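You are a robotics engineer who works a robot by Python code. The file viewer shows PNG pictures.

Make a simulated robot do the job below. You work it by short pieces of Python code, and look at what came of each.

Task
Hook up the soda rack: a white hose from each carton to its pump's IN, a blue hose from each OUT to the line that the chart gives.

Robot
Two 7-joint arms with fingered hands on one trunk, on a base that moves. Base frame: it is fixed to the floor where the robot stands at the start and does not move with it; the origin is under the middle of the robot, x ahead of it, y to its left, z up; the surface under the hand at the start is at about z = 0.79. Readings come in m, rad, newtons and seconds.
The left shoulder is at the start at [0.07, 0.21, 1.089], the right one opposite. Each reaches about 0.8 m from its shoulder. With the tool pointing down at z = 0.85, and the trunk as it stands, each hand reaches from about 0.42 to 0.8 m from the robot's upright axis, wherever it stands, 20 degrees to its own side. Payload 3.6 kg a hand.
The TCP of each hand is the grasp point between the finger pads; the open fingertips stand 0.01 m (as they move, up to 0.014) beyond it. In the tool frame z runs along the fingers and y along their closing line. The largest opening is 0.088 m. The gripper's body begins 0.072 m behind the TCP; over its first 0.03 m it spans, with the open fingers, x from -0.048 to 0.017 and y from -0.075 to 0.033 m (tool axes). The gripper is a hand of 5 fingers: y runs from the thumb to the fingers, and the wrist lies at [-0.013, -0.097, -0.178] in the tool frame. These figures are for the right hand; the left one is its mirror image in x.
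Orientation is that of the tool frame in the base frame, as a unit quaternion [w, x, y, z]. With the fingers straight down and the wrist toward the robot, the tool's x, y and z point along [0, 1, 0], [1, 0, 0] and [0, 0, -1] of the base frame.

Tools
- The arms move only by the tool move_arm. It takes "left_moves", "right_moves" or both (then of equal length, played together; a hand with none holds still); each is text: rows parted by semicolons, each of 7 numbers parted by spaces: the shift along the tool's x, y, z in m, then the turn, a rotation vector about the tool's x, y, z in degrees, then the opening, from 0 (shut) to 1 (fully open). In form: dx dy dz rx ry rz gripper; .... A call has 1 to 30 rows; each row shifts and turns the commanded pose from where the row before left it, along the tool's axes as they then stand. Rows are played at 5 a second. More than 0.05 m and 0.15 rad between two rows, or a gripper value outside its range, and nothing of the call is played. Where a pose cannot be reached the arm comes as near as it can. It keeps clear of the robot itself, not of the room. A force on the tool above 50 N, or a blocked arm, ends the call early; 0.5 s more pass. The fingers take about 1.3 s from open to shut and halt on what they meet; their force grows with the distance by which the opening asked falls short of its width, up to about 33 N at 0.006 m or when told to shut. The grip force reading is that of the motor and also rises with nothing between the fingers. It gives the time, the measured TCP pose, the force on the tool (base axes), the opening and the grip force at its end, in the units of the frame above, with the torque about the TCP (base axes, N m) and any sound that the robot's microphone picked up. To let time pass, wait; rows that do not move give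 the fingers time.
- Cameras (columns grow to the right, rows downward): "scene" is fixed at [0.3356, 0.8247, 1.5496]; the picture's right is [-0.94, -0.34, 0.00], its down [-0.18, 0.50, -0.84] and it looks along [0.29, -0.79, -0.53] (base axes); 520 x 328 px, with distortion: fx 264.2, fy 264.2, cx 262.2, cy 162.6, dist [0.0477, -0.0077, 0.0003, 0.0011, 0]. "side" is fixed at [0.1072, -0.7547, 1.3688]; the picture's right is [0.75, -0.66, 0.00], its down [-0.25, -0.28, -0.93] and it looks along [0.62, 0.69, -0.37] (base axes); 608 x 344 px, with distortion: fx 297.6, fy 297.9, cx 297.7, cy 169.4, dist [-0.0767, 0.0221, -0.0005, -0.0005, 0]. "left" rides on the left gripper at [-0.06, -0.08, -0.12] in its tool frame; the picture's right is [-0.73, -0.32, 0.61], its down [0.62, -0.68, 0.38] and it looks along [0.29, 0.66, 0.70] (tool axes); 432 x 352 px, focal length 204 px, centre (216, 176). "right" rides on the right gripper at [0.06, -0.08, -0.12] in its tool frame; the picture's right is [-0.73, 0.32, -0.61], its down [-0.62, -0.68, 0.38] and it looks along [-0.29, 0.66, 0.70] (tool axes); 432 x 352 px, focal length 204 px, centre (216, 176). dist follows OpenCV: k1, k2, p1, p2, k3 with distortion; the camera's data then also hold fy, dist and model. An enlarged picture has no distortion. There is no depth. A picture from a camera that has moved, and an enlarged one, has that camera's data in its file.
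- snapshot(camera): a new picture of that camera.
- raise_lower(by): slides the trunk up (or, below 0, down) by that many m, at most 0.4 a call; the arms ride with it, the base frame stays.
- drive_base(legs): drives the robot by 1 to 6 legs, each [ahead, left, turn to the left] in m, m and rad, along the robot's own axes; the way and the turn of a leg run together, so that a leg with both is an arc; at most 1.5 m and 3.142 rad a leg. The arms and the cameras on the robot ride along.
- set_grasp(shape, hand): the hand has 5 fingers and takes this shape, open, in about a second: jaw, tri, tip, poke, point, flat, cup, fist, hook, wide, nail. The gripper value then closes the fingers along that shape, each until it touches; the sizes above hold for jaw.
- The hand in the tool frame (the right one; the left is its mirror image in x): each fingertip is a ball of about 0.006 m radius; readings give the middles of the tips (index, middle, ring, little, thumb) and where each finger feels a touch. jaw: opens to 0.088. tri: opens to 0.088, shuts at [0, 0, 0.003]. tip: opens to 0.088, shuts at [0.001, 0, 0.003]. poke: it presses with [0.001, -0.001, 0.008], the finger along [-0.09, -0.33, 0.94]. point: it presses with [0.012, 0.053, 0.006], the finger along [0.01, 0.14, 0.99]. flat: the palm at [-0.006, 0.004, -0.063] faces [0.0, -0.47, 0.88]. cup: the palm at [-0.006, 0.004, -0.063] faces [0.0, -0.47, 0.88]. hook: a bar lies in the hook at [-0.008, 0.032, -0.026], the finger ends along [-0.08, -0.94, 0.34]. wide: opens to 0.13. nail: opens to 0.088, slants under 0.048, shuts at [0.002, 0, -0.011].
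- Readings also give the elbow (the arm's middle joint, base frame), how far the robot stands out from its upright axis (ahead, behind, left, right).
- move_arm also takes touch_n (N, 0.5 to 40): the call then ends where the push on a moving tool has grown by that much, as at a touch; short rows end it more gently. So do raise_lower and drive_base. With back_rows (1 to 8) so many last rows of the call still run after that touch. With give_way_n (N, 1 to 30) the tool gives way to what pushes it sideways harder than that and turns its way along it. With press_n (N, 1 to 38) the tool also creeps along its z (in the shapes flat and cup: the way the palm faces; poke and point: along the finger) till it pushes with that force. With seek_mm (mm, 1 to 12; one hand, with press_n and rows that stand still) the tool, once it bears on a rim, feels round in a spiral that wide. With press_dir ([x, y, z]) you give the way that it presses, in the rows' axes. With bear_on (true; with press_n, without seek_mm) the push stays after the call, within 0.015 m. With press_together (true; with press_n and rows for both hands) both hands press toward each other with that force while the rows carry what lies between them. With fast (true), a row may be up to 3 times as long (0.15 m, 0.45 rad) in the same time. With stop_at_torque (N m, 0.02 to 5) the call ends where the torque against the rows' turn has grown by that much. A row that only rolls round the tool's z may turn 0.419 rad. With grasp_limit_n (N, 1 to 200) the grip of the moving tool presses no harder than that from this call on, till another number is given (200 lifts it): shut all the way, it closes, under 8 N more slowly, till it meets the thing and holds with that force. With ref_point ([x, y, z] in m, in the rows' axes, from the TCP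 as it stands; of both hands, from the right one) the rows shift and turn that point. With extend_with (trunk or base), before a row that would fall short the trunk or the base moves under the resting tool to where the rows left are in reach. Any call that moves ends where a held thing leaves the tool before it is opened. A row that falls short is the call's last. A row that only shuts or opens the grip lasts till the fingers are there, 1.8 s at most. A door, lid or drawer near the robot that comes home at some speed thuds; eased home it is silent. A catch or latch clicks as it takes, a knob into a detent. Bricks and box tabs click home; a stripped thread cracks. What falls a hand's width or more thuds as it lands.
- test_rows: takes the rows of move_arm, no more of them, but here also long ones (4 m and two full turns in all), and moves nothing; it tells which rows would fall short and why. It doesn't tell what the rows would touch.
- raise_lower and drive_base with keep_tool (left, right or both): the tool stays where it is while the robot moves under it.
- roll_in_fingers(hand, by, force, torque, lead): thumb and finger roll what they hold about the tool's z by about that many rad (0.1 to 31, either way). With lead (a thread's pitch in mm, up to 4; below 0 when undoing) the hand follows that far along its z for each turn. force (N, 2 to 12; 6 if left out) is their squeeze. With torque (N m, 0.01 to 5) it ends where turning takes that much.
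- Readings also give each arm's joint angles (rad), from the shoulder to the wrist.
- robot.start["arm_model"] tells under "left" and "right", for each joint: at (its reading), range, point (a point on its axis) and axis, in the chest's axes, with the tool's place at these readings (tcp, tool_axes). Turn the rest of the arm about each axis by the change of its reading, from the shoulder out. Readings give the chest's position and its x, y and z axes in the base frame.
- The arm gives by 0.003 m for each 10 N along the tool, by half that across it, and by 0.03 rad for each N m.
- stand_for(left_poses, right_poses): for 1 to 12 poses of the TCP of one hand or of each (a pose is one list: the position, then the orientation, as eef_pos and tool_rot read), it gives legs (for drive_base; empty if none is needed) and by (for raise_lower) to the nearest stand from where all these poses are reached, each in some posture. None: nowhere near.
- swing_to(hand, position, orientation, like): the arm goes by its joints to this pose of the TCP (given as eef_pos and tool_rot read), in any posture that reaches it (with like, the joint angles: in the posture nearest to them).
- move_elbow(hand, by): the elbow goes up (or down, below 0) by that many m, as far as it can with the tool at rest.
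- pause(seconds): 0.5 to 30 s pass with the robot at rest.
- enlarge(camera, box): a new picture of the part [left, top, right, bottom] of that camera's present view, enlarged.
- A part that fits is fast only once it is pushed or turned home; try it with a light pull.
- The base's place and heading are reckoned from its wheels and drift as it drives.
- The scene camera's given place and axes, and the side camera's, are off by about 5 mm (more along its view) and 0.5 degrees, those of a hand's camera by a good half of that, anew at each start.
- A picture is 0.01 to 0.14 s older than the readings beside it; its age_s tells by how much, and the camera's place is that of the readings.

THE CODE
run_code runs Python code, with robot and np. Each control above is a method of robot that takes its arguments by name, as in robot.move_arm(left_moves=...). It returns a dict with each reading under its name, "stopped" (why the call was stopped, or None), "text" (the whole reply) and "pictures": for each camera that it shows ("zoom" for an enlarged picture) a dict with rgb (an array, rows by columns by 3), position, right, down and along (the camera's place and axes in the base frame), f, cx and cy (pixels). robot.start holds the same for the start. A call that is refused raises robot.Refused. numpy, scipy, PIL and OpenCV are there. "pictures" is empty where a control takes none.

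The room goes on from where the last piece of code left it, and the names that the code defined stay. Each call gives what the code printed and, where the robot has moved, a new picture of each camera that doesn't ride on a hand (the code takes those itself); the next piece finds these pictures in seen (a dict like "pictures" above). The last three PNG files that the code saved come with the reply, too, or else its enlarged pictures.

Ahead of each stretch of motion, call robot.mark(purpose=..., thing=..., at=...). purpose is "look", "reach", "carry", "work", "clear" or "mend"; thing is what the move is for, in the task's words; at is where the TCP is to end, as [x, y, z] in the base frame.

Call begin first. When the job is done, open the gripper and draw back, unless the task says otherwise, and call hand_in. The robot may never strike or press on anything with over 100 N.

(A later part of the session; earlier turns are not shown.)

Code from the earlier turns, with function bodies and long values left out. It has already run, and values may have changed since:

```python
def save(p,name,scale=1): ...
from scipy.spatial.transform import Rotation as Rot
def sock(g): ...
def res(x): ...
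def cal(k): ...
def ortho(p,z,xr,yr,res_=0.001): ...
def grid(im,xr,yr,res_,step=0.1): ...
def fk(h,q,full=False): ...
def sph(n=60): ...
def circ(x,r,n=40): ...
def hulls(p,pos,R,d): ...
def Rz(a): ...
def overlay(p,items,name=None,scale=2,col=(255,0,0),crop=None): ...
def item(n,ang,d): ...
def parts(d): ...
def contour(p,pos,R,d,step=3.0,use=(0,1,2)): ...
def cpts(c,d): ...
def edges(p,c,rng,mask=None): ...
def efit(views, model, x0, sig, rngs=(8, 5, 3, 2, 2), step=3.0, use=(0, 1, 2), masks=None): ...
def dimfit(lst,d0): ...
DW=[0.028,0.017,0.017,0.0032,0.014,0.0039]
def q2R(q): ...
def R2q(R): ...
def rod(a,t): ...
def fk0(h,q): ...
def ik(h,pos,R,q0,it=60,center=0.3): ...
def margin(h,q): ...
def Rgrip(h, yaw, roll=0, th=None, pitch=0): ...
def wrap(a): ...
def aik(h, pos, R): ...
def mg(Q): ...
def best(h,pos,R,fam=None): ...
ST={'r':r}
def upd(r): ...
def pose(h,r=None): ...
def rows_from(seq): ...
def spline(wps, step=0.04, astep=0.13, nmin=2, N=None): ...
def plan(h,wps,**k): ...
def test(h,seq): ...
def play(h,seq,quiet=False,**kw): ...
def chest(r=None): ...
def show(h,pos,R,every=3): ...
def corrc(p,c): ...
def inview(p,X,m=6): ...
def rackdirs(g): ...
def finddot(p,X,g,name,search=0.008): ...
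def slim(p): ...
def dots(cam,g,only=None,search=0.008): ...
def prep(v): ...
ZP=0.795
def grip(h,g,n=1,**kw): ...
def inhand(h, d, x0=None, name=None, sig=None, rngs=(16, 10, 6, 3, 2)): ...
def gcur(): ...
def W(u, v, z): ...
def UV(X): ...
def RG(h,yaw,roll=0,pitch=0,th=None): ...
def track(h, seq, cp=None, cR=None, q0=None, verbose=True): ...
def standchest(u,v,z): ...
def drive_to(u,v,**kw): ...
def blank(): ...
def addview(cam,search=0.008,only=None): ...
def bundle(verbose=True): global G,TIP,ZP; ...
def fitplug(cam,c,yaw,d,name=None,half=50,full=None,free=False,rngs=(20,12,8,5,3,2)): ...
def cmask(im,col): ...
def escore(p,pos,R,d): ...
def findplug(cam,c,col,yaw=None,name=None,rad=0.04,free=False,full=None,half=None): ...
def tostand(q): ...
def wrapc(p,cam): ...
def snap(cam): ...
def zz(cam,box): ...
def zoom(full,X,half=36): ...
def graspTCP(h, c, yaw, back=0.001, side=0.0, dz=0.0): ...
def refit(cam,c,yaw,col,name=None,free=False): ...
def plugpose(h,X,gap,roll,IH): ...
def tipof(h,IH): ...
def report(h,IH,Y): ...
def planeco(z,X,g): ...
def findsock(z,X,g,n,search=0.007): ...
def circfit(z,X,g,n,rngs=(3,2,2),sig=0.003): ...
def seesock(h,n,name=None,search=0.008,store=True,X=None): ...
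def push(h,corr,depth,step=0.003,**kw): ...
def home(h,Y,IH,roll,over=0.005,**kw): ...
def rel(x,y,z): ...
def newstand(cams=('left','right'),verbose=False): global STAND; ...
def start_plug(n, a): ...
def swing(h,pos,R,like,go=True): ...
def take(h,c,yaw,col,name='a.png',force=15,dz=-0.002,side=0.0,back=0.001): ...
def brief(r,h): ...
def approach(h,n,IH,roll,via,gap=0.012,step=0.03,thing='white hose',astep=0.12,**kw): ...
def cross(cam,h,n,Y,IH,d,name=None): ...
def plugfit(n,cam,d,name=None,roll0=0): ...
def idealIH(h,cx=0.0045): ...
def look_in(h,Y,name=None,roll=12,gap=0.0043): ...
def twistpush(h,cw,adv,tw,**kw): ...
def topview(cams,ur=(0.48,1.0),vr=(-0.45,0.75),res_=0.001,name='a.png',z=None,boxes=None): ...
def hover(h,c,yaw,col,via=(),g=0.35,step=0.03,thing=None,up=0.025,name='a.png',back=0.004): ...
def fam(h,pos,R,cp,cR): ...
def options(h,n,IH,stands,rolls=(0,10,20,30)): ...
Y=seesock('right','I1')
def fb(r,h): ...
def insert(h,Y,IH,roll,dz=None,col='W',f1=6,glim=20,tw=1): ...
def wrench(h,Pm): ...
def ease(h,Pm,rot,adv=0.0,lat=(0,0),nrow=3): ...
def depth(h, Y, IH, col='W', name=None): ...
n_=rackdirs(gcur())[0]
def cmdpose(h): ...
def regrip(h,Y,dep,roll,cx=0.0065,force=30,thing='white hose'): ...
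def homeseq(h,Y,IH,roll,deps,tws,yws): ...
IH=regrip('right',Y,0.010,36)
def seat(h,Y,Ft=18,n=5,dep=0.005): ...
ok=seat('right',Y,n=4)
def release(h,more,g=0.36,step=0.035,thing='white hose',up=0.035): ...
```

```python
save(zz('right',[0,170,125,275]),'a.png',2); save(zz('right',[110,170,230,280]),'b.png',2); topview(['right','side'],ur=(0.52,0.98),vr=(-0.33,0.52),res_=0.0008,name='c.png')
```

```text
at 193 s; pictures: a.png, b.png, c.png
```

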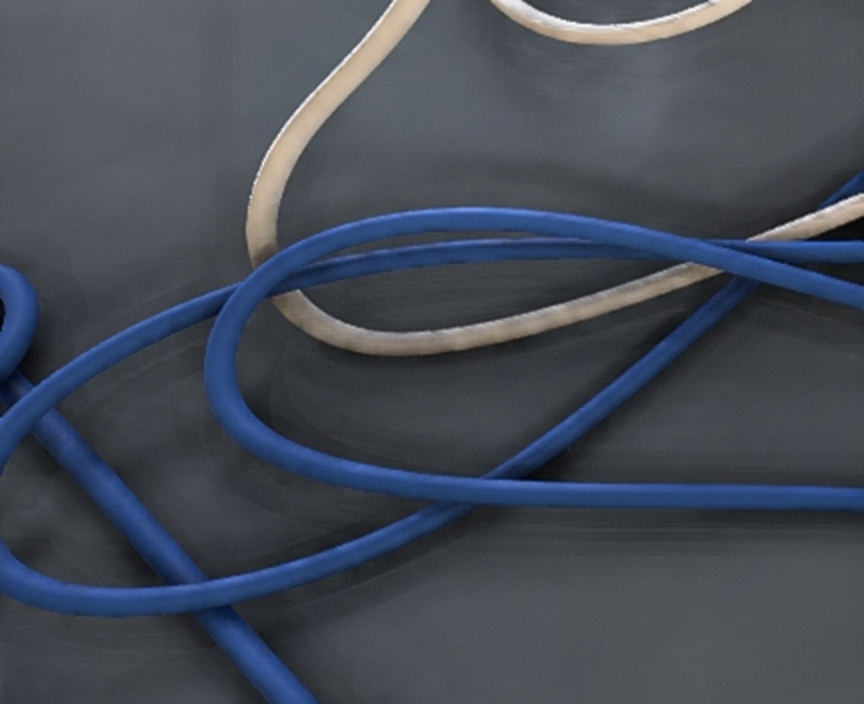

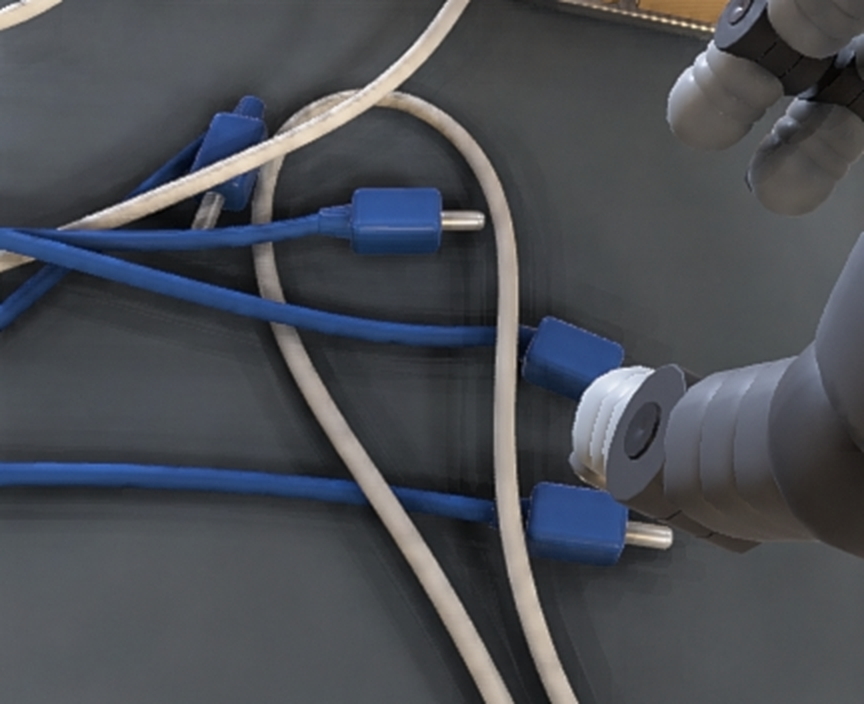

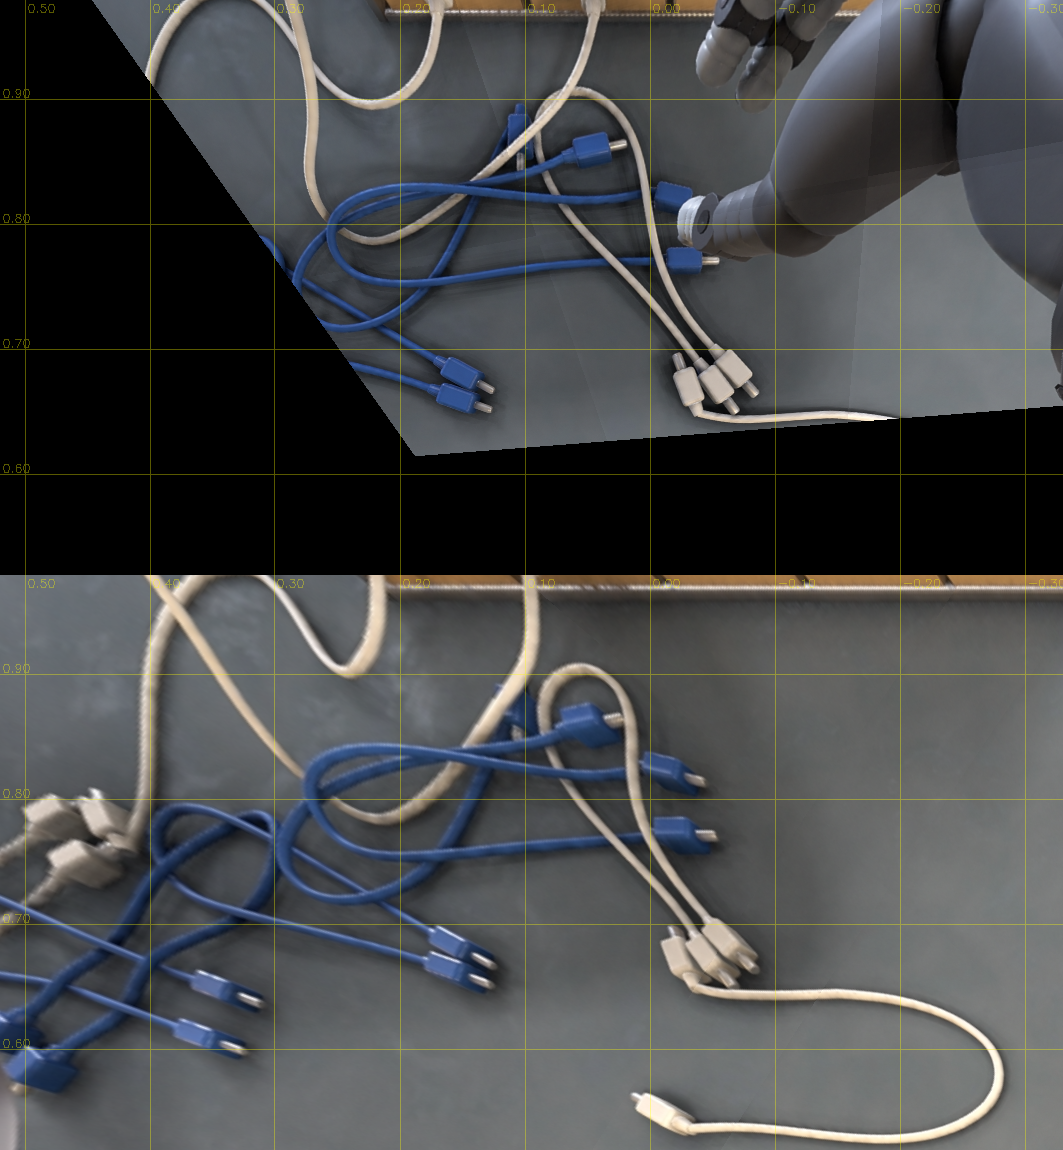

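```python
addview('right'); bundle(False)
c,yaw=findplug('side',W(0.553,-0.01,ZP),'W',rad=0.025,name='a.png')
pg,Rg=graspTCP('right',c,yaw,back=0.004)
def fam(h,pos,R,cp,cR):
    Q,E=aik(h,cR.T@(pos-cp),cR.T@R)
    if len(Q)==0: return -9
    m=mg(Q); k=(Q[:,5]<0)&(Q[:,1]>0.05)&(Q[:,0]>0.3)&(Q[:,2]<0.3); return float(m[k].max()) if k.any() else -5
def stands(h,pos,R,us=(0.245,),vs=(0.3,),zs=(1.1,1.2,1.3)):
    for u in us:
        for z in zs: print('u',u,'z',z,{v:round(min(fam(h,pos+[0,0,dz],R,*standchest(u,v,z)) for dz in(0,0.06)),2) for v in vs})
stands('right',pg,Rg,us=(0.245,0.18),vs=(0.1,0.2,0.295,0.4))
```

```text
right ['O1', 'I2', 'O2', 'L2', 'I3', 'O3', 'L3', 'I4', 'O4', 'L4', 'I5', 'O5', 'L5']
plug W side [ 0.5474 -0.0159  0.7987] yaw -120.0 moved [-6.4 -5.   0. ] score 69 
u 0.245 z 1.1 {0.1: 0.17, 0.2: 0.07, 0.295: -0.07, 0.4: -0.23}
u 0.245 z 1.2 {0.1: 0.22, 0.2: 0.14, 0.295: 0.03, 0.4: -0.07}
u 0.245 z 1.3 {0.1: 0.22, 0.2: 0.21, 0.295: 0.15, 0.4: 0.09}
u 0.18 z 1.1 {0.1: 0.04, 0.2: -0.02, 0.295: -0.12, 0.4: -0.23}
u 0.18 z 1.2 {0.1: 0.11, 0.2: 0.07, 0.295: -0.01, 0.4: -0.1}
u 0.18 z 1.3 {0.1: 0.07, 0.2: 0.1, 0.295: 0.08, 0.4: 0.01}
at 193 s; pictures: a.png
```

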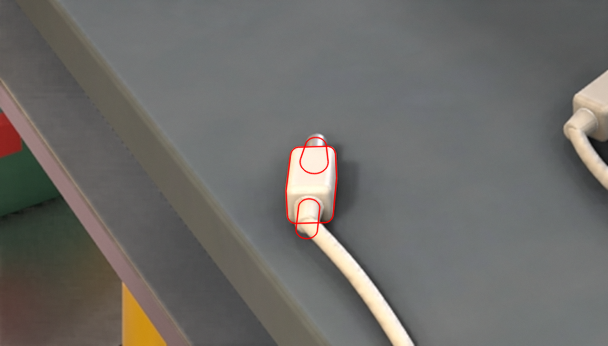

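```python
import inspect
topview(['scene','side'],name='a.png')
save(snap('scene'),'b.png',2); save(snap('side'),'c.png',2)
```

```text
at 193 s; pictures: a.png, b.png, c.png
```

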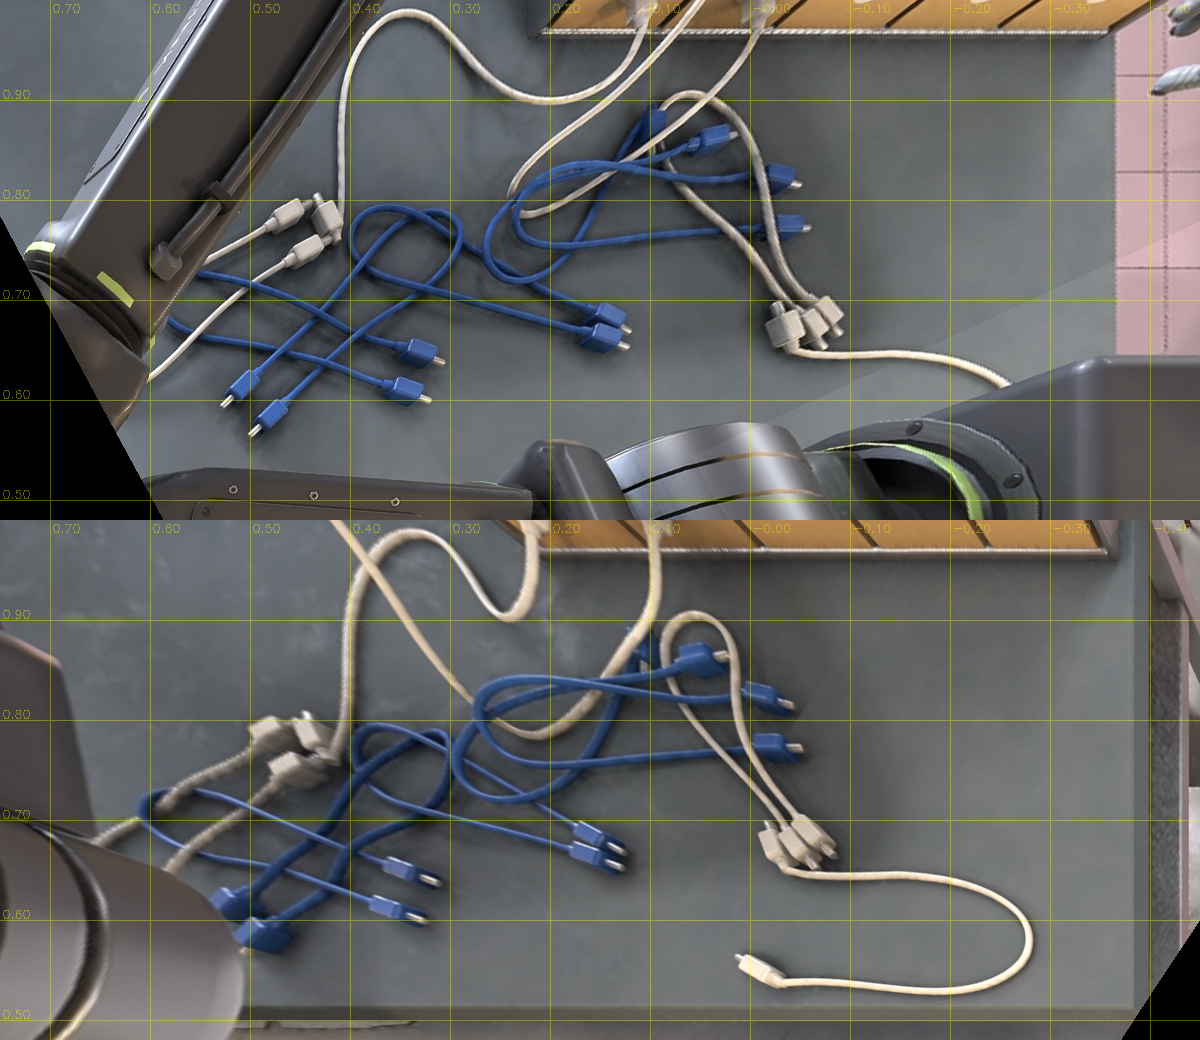

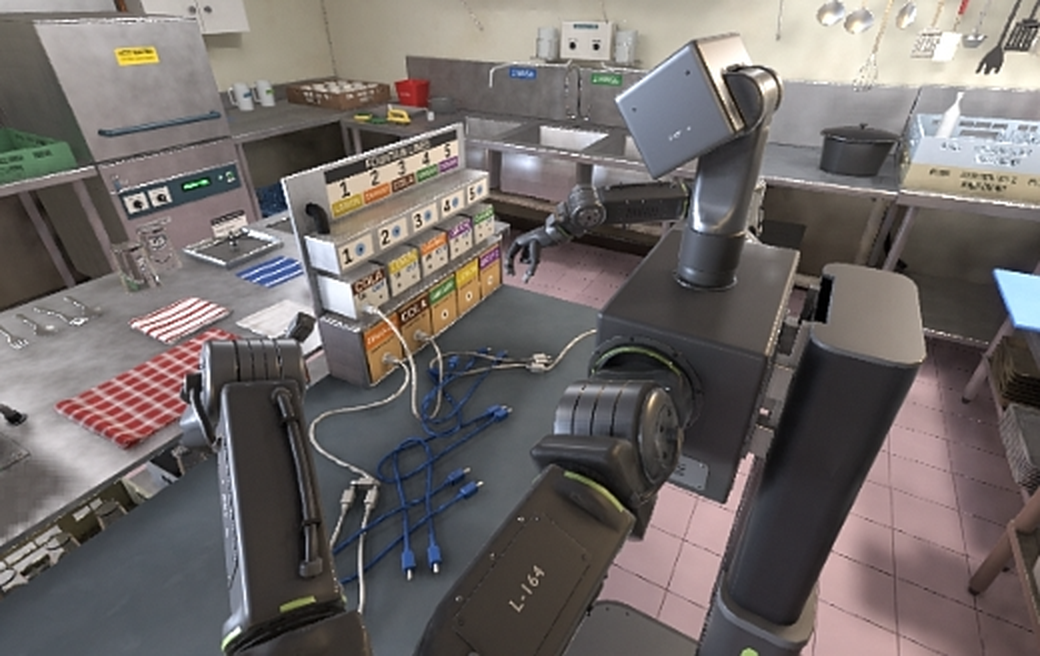

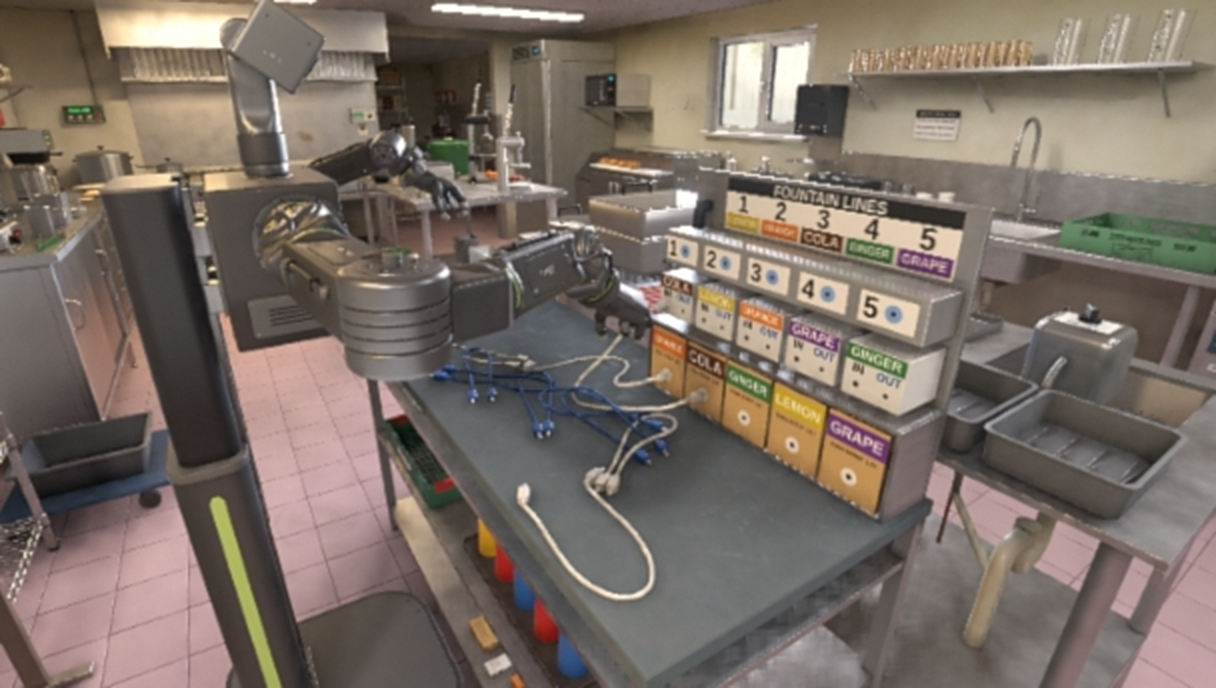

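```python
c,yaw=findplug('side',W(0.549,-0.012,ZP),'W',yaw=np.radians(60)+gcur()[2],name='a.png')
pg,Rg=graspTCP('right',c,yaw,back=0.004)
stands('right',pg,Rg,us=(0.245,0.2),vs=(0.1,0.2,0.295,0.35),zs=(1.1,1.15,1.2,1.3))
R0=Rgrip('right',0).T; IHn=(R0@np.array([0.005,0,-0.003]),R0)
for n_ in('C3','C4','C5'):
    print(n_); options('right',n_,IHn,[(0.245,0.295,1.1),(0.245,0.295,1.15),(0.245,0.295,1.2),(0.245,0.2,1.12),(0.245,0.1,1.12),(0.245,0.0,1.12)])
save(snap('right'),'b.png',2)
```

```text
plug W side [ 0.5474 -0.0161  0.7987] yaw 59.4 moved [-2.2 -3.8  0. ] score 66 
u 0.245 z 1.1 {0.1: -0.34, 0.2: -0.37, 0.295: -0.19, 0.35: -0.04}
u 0.245 z 1.15 {0.1: -0.24, 0.2: -0.24, 0.295: -0.09, 0.35: 0.05}
u 0.245 z 1.2 {0.1: -0.2, 0.2: -0.1, 0.295: 0.03, 0.35: 0.16}
u 0.245 z 1.3 {0.1: 0.01, 0.2: 0.24, 0.295: 0.13, 0.35: -0.17}
u 0.2 z 1.1 {0.1: -0.22, 0.2: -0.24, 0.295: -0.09, 0.35: 0.05}
u 0.2 z 1.15 {0.1: -0.12, 0.2: -0.14, 0.295: -0.01, 0.35: 0.12}
u 0.2 z 1.2 {0.1: -0.12, 0.2: -0.01, 0.295: 0.11, 0.35: 0.23}
u 0.2 z 1.3 {0.1: 0.12, 0.2: 0.3, 0.295: 0.25, 0.35: 0.09}
C3
(0.245, 0.295, 1.1) {0: [0.23, 0.31], 10: [0.31, 0.35], 20: [0.41, 0.33], 30: [0.46, 0.28]}
(0.245, 0.295, 1.15) {0: [0.29, 0.29], 10: [0.37, 0.29], 20: [0.45, 0.26], 30: [0.5, 0.21]}
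(0.245, 0.295, 1.2) {0: [0.32, 0.15], 10: [0.41, 0.17], 20: [0.46, 0.14], 30: [0.43, 0.05]}
(0.245, 0.2, 1.12) {0: [0.18, 0.25], 10: [0.24, 0.32], 20: [0.32, 0.38], 30: [0.42, 0.37]}
(0.245, 0.1, 1.12) {0: [0.13, 0.1], 10: [0.14, 0.26], 20: [0.19, 0.34], 30: [0.24, 0.38]}
(0.245, 0.0, 1.12) {0: [-5, -9], 10: [0.01, -5], 20: [0.12, -5], 30: [0.15, 0.28]}
C4
(0.245, 0.295, 1.1) {0: [0.35, 0.2], 10: [0.44, 0.13], 20: [0.4, -9], 30: [0.33, -9]}
(0.245, 0.295, 1.15) {0: [0.42, 0.06], 10: [0.4, -9], 20: [0.35, -9], 30: [0.26, -9]}
(0.245, 0.295, 1.2) {0: [0.34, -9], 10: [0.32, -9], 20: [0.26, -9], 30: [0.14, -9]}
(0.245, 0.2, 1.12) {0: [0.26, 0.32], 10: [0.37, 0.31], 20: [0.43, 0.28], 30: [0.5, 0.22]}
(0.245, 0.1, 1.12) {0: [0.19, 0.24], 10: [0.26, 0.34], 20: [0.34, 0.38], 30: [0.45, 0.36]}
(0.245, 0.0, 1.12) {0: [0.12, 0.17], 10: [0.16, 0.28], 20: [0.2, 0.36], 30: [0.26, 0.38]}
C5
(0.245, 0.295, 1.1) {0: [0.22, -9], 10: [0.09, -9], 20: [-9, -9], 30: [-9, -9]}
(0.245, 0.295, 1.15) {0: [0.1, -9], 10: [-9, -9], 20: [-9, -9], 30: [-9, -9]}
(0.245, 0.295, 1.2) {0: [-9, -9], 10: [-9, -9], 20: [-9, -9], 30: [-9, -9]}
(0.245, 0.2, 1.12) {0: [0.42, 0.09], 10: [0.4, -9], 20: [0.34, -9], 30: [0.25, -9]}
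(0.245, 0.1, 1.12) {0: [0.28, 0.31], 10: [0.36, 0.3], 20: [0.45, 0.26], 30: [0.48, 0.19]}
(0.245, 0.0, 1.12) {0: [0.19, 0.26], 10: [0.27, 0.33], 20: [0.36, 0.37], 30: [0.46, 0.35]}
at 193 s; pictures: a.png, b.png
```

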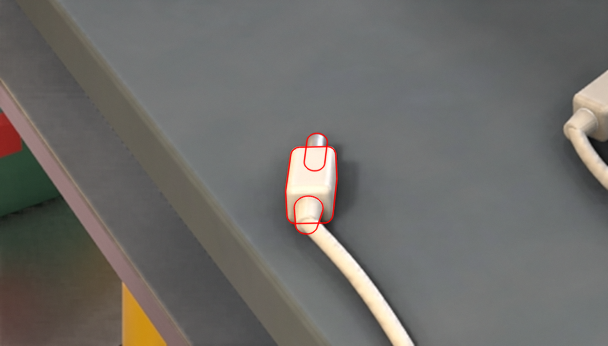

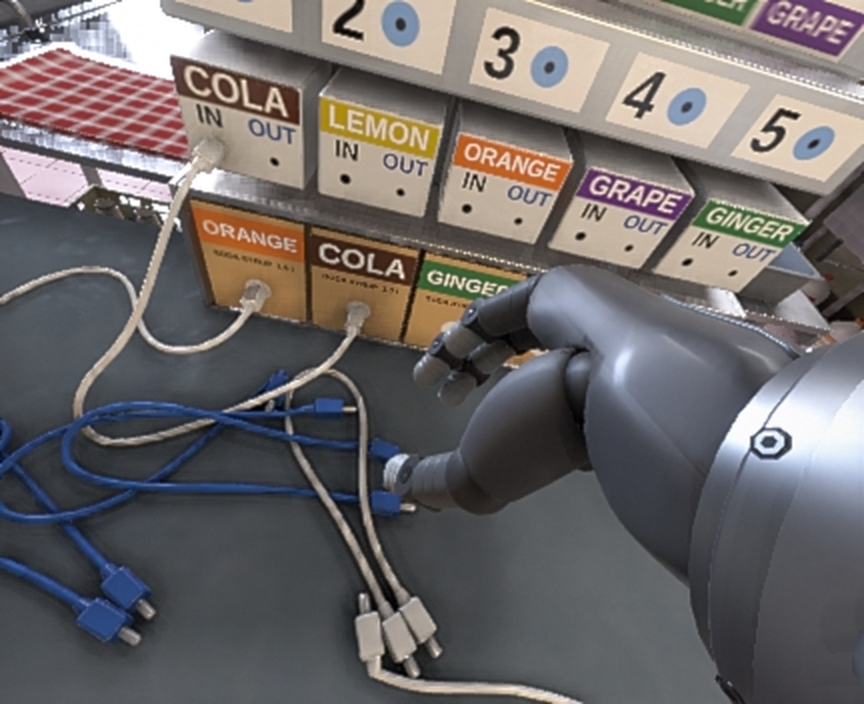

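```python
robot.mark(purpose='reach',thing='white hose',at=pg.round(3).tolist())
r=upd(robot.raise_lower(by=float(1.295-chest()[0][2])))
drive_to(0.24,0.21)
print(chest()[0])
c,yaw=findplug('side',W(0.549,-0.012,ZP),'W',yaw=np.radians(60)+gcur()[2])
res=hover('right',c,yaw,'W',name='a.png')
save(snap('right'),'b.png',2)
```

```text
drove [-0.004 -0.082] 0 now [0.241 0.21  1.296] hd -0.0039 [0.2646, 0.1701, -0.15] t 196.7 
[0.2661 0.172  1.2963]
plug W side [ 0.5474 -0.0161  0.7987] yaw 59.3 moved [-2.2 -3.8  0. ] score 65 
margins [31, 27, 22, 18, 15, 13, 13, 14, 16, 19, 23, 28, 33, 36] max step 1.53 end [ 0.29  1.18 -1.52  2.15 -0.53 -1.02  2.54]
r t200.1 at [ 0.544  -0.021   0.8285] F [-0.   0.2 -0.1] w 0.0312 gf 0.1 q [ 0.72  1.14 -2.04  2.15 -0.55 -1.12  2.74] chest z 1.296 
   off aim [-0.6 -0.7 -0. ] [ 0.37 -0.22  0.03]
refit [ 0.5464 -0.0145  0.7987] yaw 59.6 moved [-0.7  1.7  0. ] score 53
at 200 s; pictures: scene, side, a.png, b.png
```

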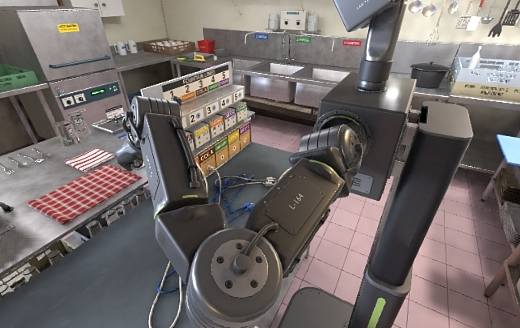

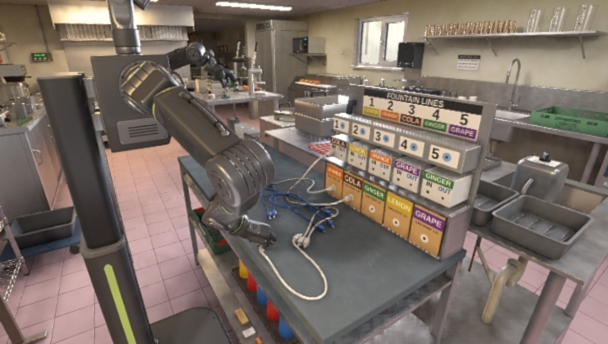

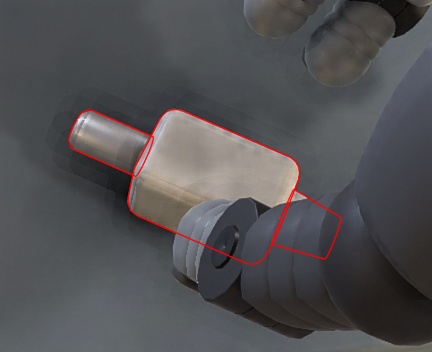

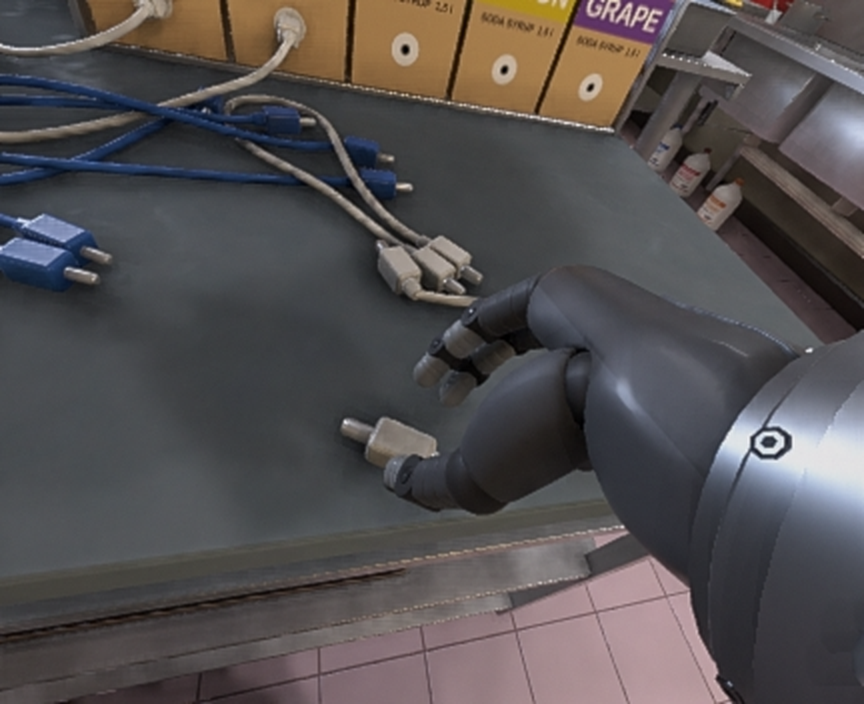

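```python
c,yaw,_=res
IH=take('right',c,yaw,'W',name='a.png',force=16,back=0.004)
```

```text
r t202.3 at [ 0.5455 -0.0185  0.8046] F [-0.3 -0.5  3.6] w 0.031 gf 0.0 q [ 0.68  1.08 -2.03  2.06 -0.56 -1.12  2.76] chest z 1.296 STOP stopped in row 7 (right hand): the force on the tool changed by as much as was asked; the commanded pose now l
    {'right_touch': [None, [-12, 20, 10], None, None, None]}
   off aim [ 1.9 -0.1  3.1] [-0.42  0.02 -0.13]
r t204.2 at [ 0.5456 -0.0182  0.8044] F [-0.1 -0.   2.4] w 0.012 gf 16.5 q [ 0.68  1.08 -2.03  2.06 -0.56 -1.12  2.76] chest z 1.296 
    {'right_touch': [[7, 8, 4], [-8, 8, 5], None, None, [0, -8, 2]]}
   tips [0.007, 0.0121, 0.003] [-0.0069, 0.0125, 0.0038] [0.0002, -0.0121, 0.0018]
   touch heights [14.2, 5.9, None, None, 12.3]
in hand: c [ 3.6  0.7 -4.2] rot [1.7 0.3 1.6] sd [0.1 0.  0.5] [1.1 0.6 0.4] e 0.27
at 204 s; pictures: scene, side, a.png
```

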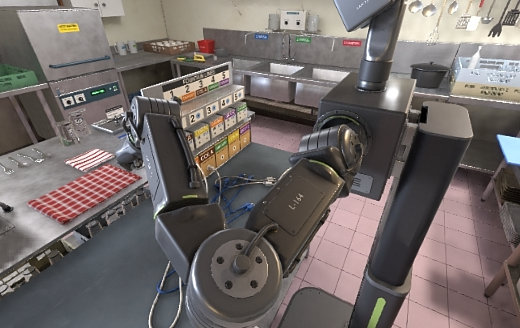

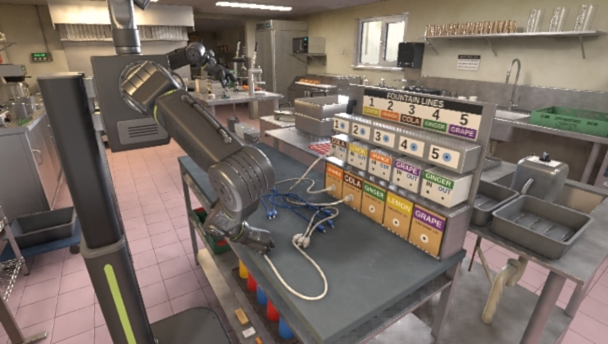

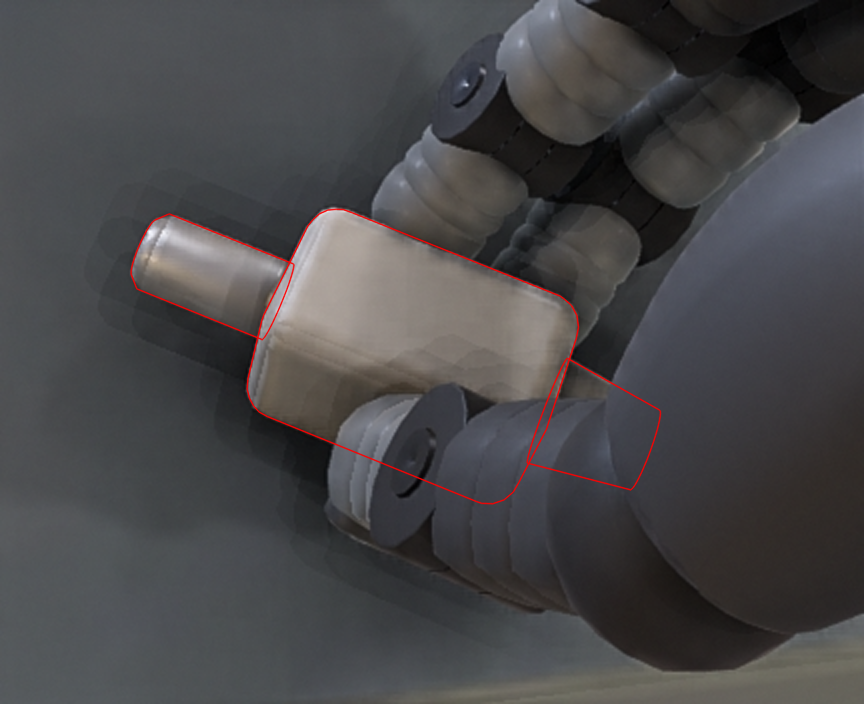

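```python
p,R=pose('right')
wps=[(p+[0,0,0.03],R,0),(W(0.63,-0.06,0.92),RG('right',55,5),0),(W(0.78,-0.10,1.03),RG('right',25,20),0)]
seq=plan('right',wps,step=0.03); track('right',seq); t=test('right',seq); print(t[:200])
if t.startswith('every'):
    robot.mark(purpose='carry',thing='white hose',at=plugpose('right',sock(gcur())['C3'],-0.014,22,IH)[0].round(3).tolist())
    r=play('right',seq)
    r=upd(robot.raise_lower(by=float(1.14-chest()[0][2]))); brief(r,'right')
    IH=inhand('right',DW,x0=IH,name='a.png')
    save(snap('right'),'b.png',2)
```

```text
margins [27, 30, 25, 23, 23, 24, 25, 28, 31, 33, 36, 40, 43, 41] max step 0.16 end [ 1.77  1.12 -2.1   1.89  1.02 -1.    2.36]
every row is in reach
right fingertips at the last pose, as now bent (base frame): [[0.763, -0.224, 1.024], [0.75, -0.225, 1.018], [0.713, -0.234, 1.065], [0.704, -0.237, 1.065], [0.75, -0.203, 1.03]]
r t207.6 at [ 0.78   -0.1005  1.0282] F [-0.1  0.7 -0.1] w 0.0114 gf 11.4 q [ 1.42  1.18 -1.66  1.91  0.96 -1.13  2.26] chest z 1.292 
    {'right_touch': [[7, 9, 2], [-7, 9, 3], None, None, [-1, -9, 3]]}
   off aim [-0.1 -0.5 -1.8] [ 0.34 -0.34  0.31]
r t210.2 at [ 0.7794 -0.0999  0.876 ] F [ 0.3  0.3 -0.4] w 0.0116 gf 11.0 q [ 1.41  1.18 -1.68  1.91  0.94 -1.11  2.26] chest z 1.145 
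    {'right_touch': [[7, 8, 3], [-7, 9, 3], None, None, [0, -10, 3]]}
in hand: c [ 4.2  1.8 -3.6] rot [ 3.1 -0.9  2.6] sd [0.1 0.  0.5] [1.4 0.6 0.5] e 0.33
at 210 s; pictures: scene, side, a.png, b.png
```

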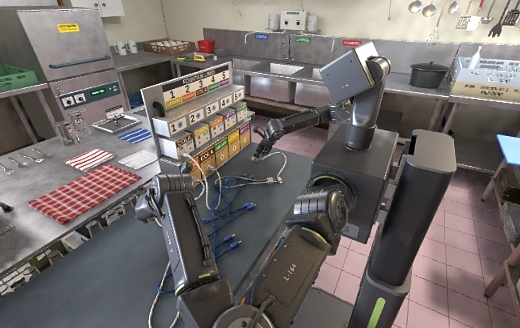

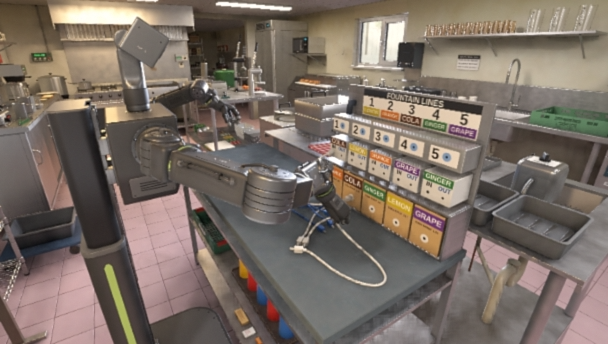

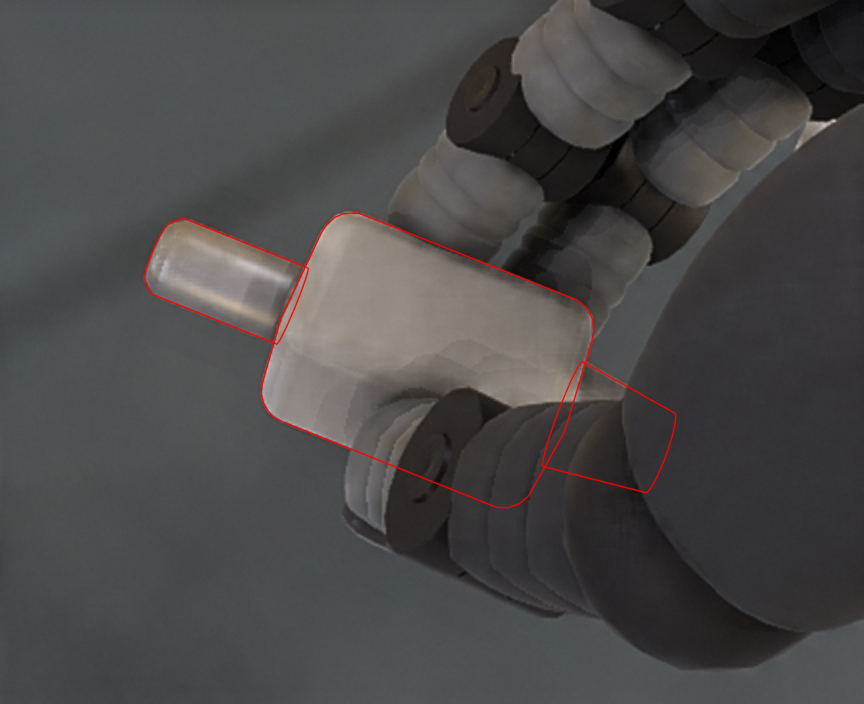

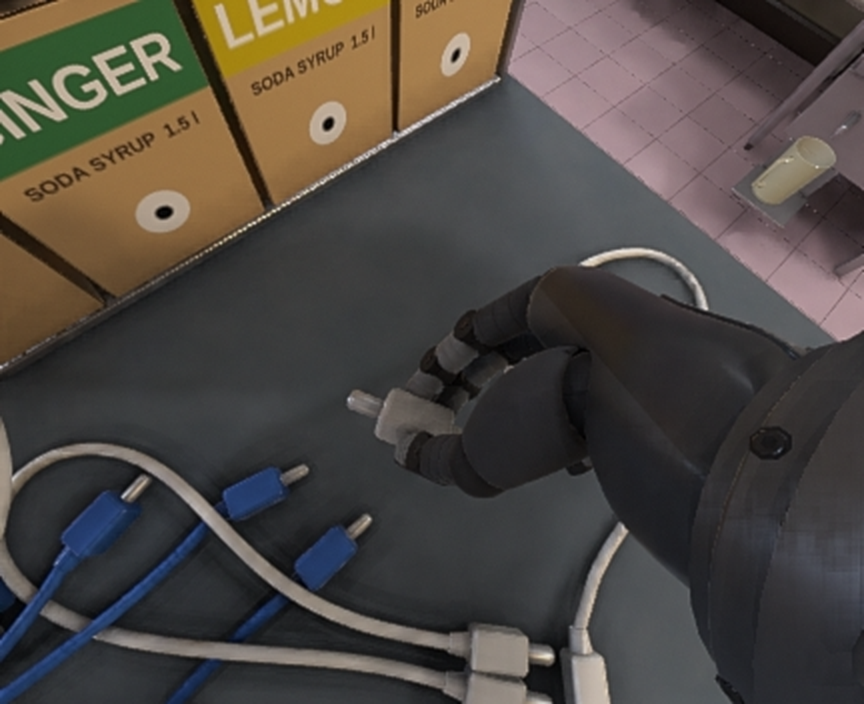

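```python
h='right'; n_='C3'; roll=22
r=approach(h,n_,IH,roll,[],grasp_limit_n=26)
IH=inhand(h,DW,x0=IH,name='a.png')
Y=seesock(h,n_); e=report(h,IH,Y)
dz=cross('scene',h,n_,Y,IH,DW,'b.png')
```

```text
margins [30, 29, 27, 25, 26, 30, 31, 32] max step 0.17 end [ 1.57  0.52 -2.04  1.06  1.26 -1.09  2.56]
r t212.4 at [ 0.9251 -0.0756  0.8404] F [-0.9 -0.5 -0.5] w 0.0083 gf 18.8 q [ 1.38  0.57 -1.64  1.07  1.   -1.26  2.48] chest z 1.143 
    {'right_touch': [[7, 8, 4], [-7, 7, 3], None, None, [0, -8, 3]]}
   off aim [ 1.3 -0.1 -0. ] [ 0.01  0.4  -0.4 ]
in hand: c [ 3.1  2.  -3.4] rot [ 1.3  1.3 -1.3] sd [0.1 0.  0.5] [1.  0.5 0.4] e 0.33
C3 ncc 0.94 off prior [-0.6 -1.  -2.2] depth corr 2.2 sd 0.7 w 0.6
tip-socket [-11.3  -0.3   0.5] axis deg [-3.3 -3.8]
cross scene shift [-0.2 -0.7] -> [0.  0.  0.2] ncc 0.96
at 212 s; pictures: scene, side, a.png, b.png
```

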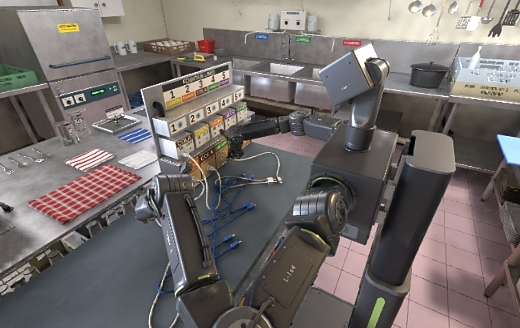

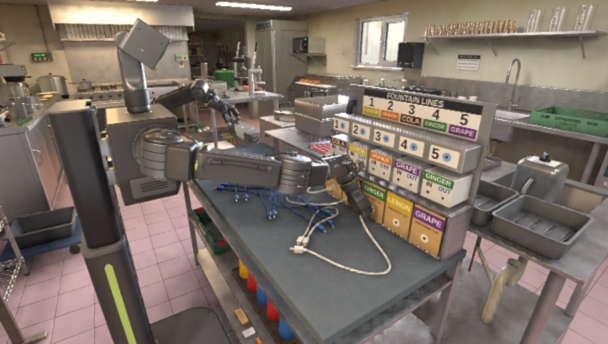

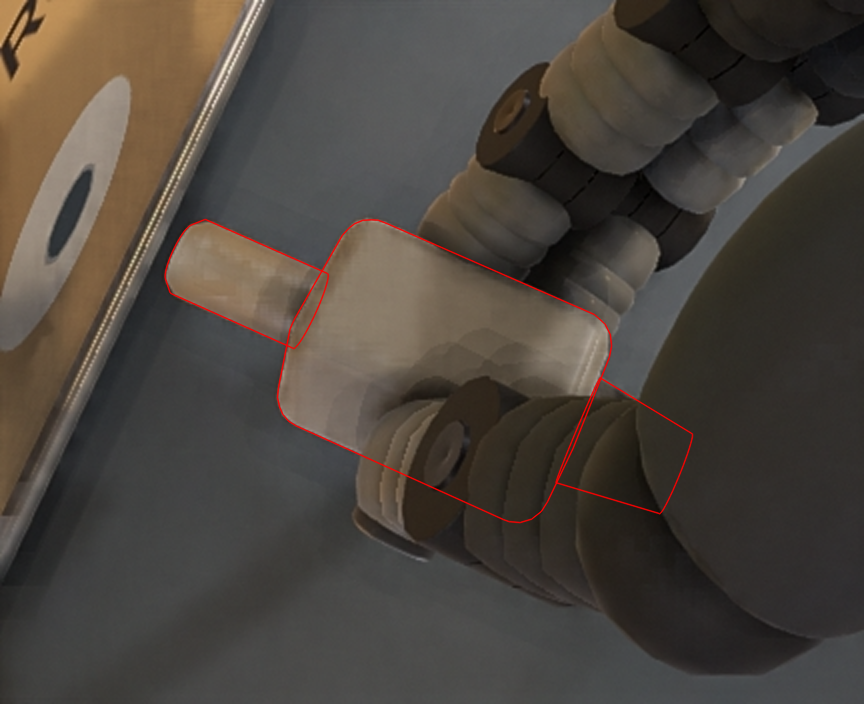

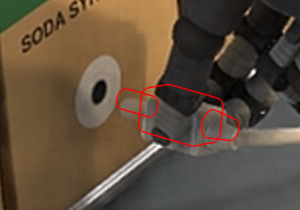

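```python
def feed(h,Y,IH,roll,dz=None,col='W',f1=6,glim=28):
    p,R=pose(h); n,l=rackdirs(gcur())
    if dz is not None: IH=(IH[0]+R.T@dz,IH[1])
    robot.mark(purpose='work',thing='white hose' if col=='W' else 'blue hose',at=plugpose(h,Y,-0.014,roll,IH)[0].round(3).tolist())
    gap=(Y-tipof(h,IH)[0])@n; gs=[max(0.005,gap*0.65),0.004,0.002,0.0,-0.002,-0.005]
    seq=[(p,R,0)]+[(*plugpose(h,Y,g_,roll,IH),0) for g_ in gs]
    if Rot.from_matrix(R.T@seq[1][1]).magnitude()>0.1: seq=spline(seq[:2],astep=0.08)+seq[2:]
    t=test(h,seq+homeseq(h,Y,IH,roll,[12,20],[0,0],[3,7]))
    if not t.startswith('every'): print(t[:400]); return False,IH
    r=play(h,seq,quiet=True,touch_n=f1,grasp_limit_n=glim); e=report(h,IH,Y); print('  ',fb(r,h))
    if r['stopped'] or r[h+'_contact_force']@n<-5.5: print('not in'); save(zoom(snap(h),Y,45),'a.png',1.5); return False,IH
    return True,IH
def home(h,Y,IH,roll,col='W',deps=(8,11,13.5,15.5,16.5,17,17,17),tws=(0,0,2,4,2,0,0,0),yws=(0,1,2.5,4,5,5.5,5.5,5.5)):
    seq=[(*plugpose(h,Y,-0.005,roll,IH),0)]+homeseq(h,Y,IH,roll,deps,tws,yws)
    r=play(h,seq,quiet=True); print('  ',fb(r,h),'t',r['time_s']); F,M=wrench(h,Y+rackdirs(gcur())[0]*0.005); print('   M',M.round(3))
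    return 'snap' in str(r.get('heard'))
ok,IH=feed(h,Y,IH,roll,dz)
if ok:
    ok=home(h,Y,IH,roll); I2,e=depth(h,Y,IH,'W','a.png'); print(ok)
```

```text
tip-socket [ 0.  -1.  -2.1] axis deg [0.  0.1]
   F [-1.2 -0.2 -1. ] T [0.01 0.02 0.  ] gf 27.6 heard None stopped in row 6 (right hand): the force on the to
not in
at 215 s; pictures: scene, side, a.png
```

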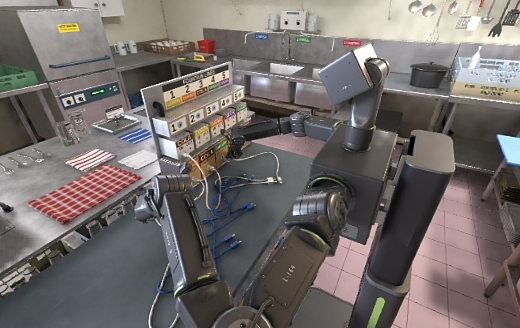

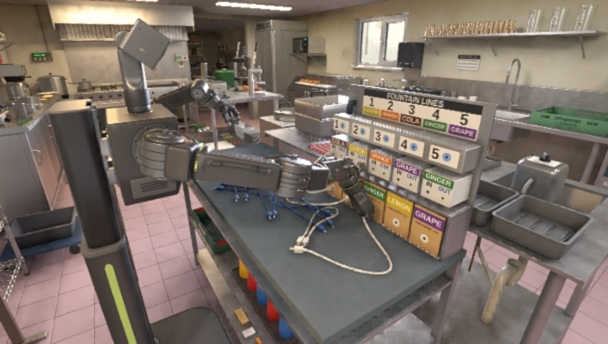

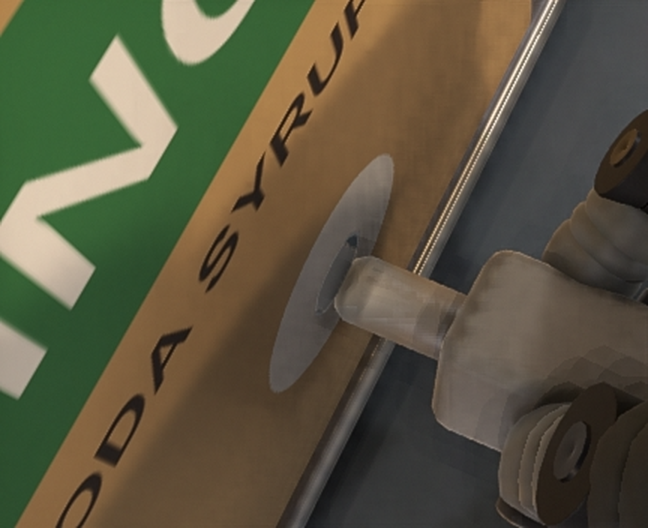

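```python
I2=inhand(h,DW,x0=IH,name='a.png'); report(h,I2,Y)
Y2=seesock(h,n_,store=False) if 'store' in inspect.signature(seesock).parameters else None
if Y2 is not None: report(h,I2,Y2)
dz=cross('scene',h,n_,Y,I2,DW,'b.png')
brief(ST['r'],h)
print(ST['r']['text'][:1500])
```

```text
in hand: c [ 1.2  2.4 -3. ] rot [ 1.7  4.1 -1.5] sd [0.1 0.  0.6] [1.  0.5 0.4] e 0.34
tip-socket [-1.9 -0.5 -3.2] axis deg [ 0.9 -2.6]
C3 ncc 0.65 off prior [-2.1 -1.4 -1.3] depth corr 1.1 sd 0.8 w 0.44
cross scene shift [-0.3  1. ] -> [-0.   0.   0.3] ncc 0.9
r t214.4 at [ 0.9363 -0.0782  0.8353] F [-1.2 -0.2 -1. ] w 0.0095 gf 27.6 q [ 1.35  0.59 -1.62  1.06  0.97 -1.16  2.45] chest z 1.143 STOP stopped in row 6 (right hand): the force on the tool changed by as much as was asked; the commanded pose now l
    {'right_touch': [[5, 8, 2], [-9, 8, 4], None, None, [-2, -8, 2]]}
time_s: 214.4
left_eef_pos: [0.7621, 0.4263, 1.0718]
left_tool_rot: [0.184, 0.615, 0.752, -0.145]
left_contact_force: [-1.2, -0.9, 0.0]
left_wrist_torque: [-0.01, -0.01, 0.0]
left_gripper_width: 0.0346
left_grip_force: 0.1
left_shape: tri
left_fingertips: [[-0.0071, 0.0222, 0.003], [0.0071, 0.0233, 0.0031], [0.0207, -0.0064, -0.046], [0.0303, -0.0074, -0.0518], [0.0003, -0.0237, 0.002]]
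left_joint angles: [2.639, 1.658, -2.292, 2.224, 1.393, -1.171, 1.15]
left_elbow: [0.4304, 0.6699, 1.1273]
right_eef_pos: [0.9106, -0.2167, 0.8353]
right_tool_rot: [-0.157, 0.948, -0.104, 0.256]
right_contact_force: [-1.2, 0.0, -1.0]
right_wrist_torque: [0.01, 0.02, 0.0]
right_gripper_width: 0.0095
right_grip_force: 27.6
right_shape: tri
right_fingertips: [[0.0044, 0.0111, 0.003], [-0.0093, 0.0108, 0.0022], [-0.0206, -0.0047, -0.0548], [-0.0311, -0.0038, -0.06], [-0.0017, -0.0117, 0.0026]]
right_touch: [[0.005, 0.0083, 0.0024], [-0.0087, 0.0078, 0.0035], -, -, [-0.0016, -0.0084, 0.0018]]
right_joint angles: [1.351, 0.59, -1.618, 1.065, 0.97, -1.155, 2.45]
right_elbow: [0.539, -0.2331, 1.0832]
right joints allow a turn about the tool's z of: [0.698, -2.618]
trunk travel left (down, up): [-0.679, 0.261]
robot x, y, heading: [0.2648, 0.1701, -0.15]
stands out: [0.714, 0.267, 0.586, 0.42]
chest position: [0.2678, 0.1718, 1.1431]
chest axes: [[0.9882, -0.1531, -0.0029], [0.1531, 0.9882, -0.0008], [0.003, 0.0004, 1.0]]
stopped in row 6 (right hand): the force on the tool changed by as much as was as
at 215 s; pictures: a.png, b.png
```

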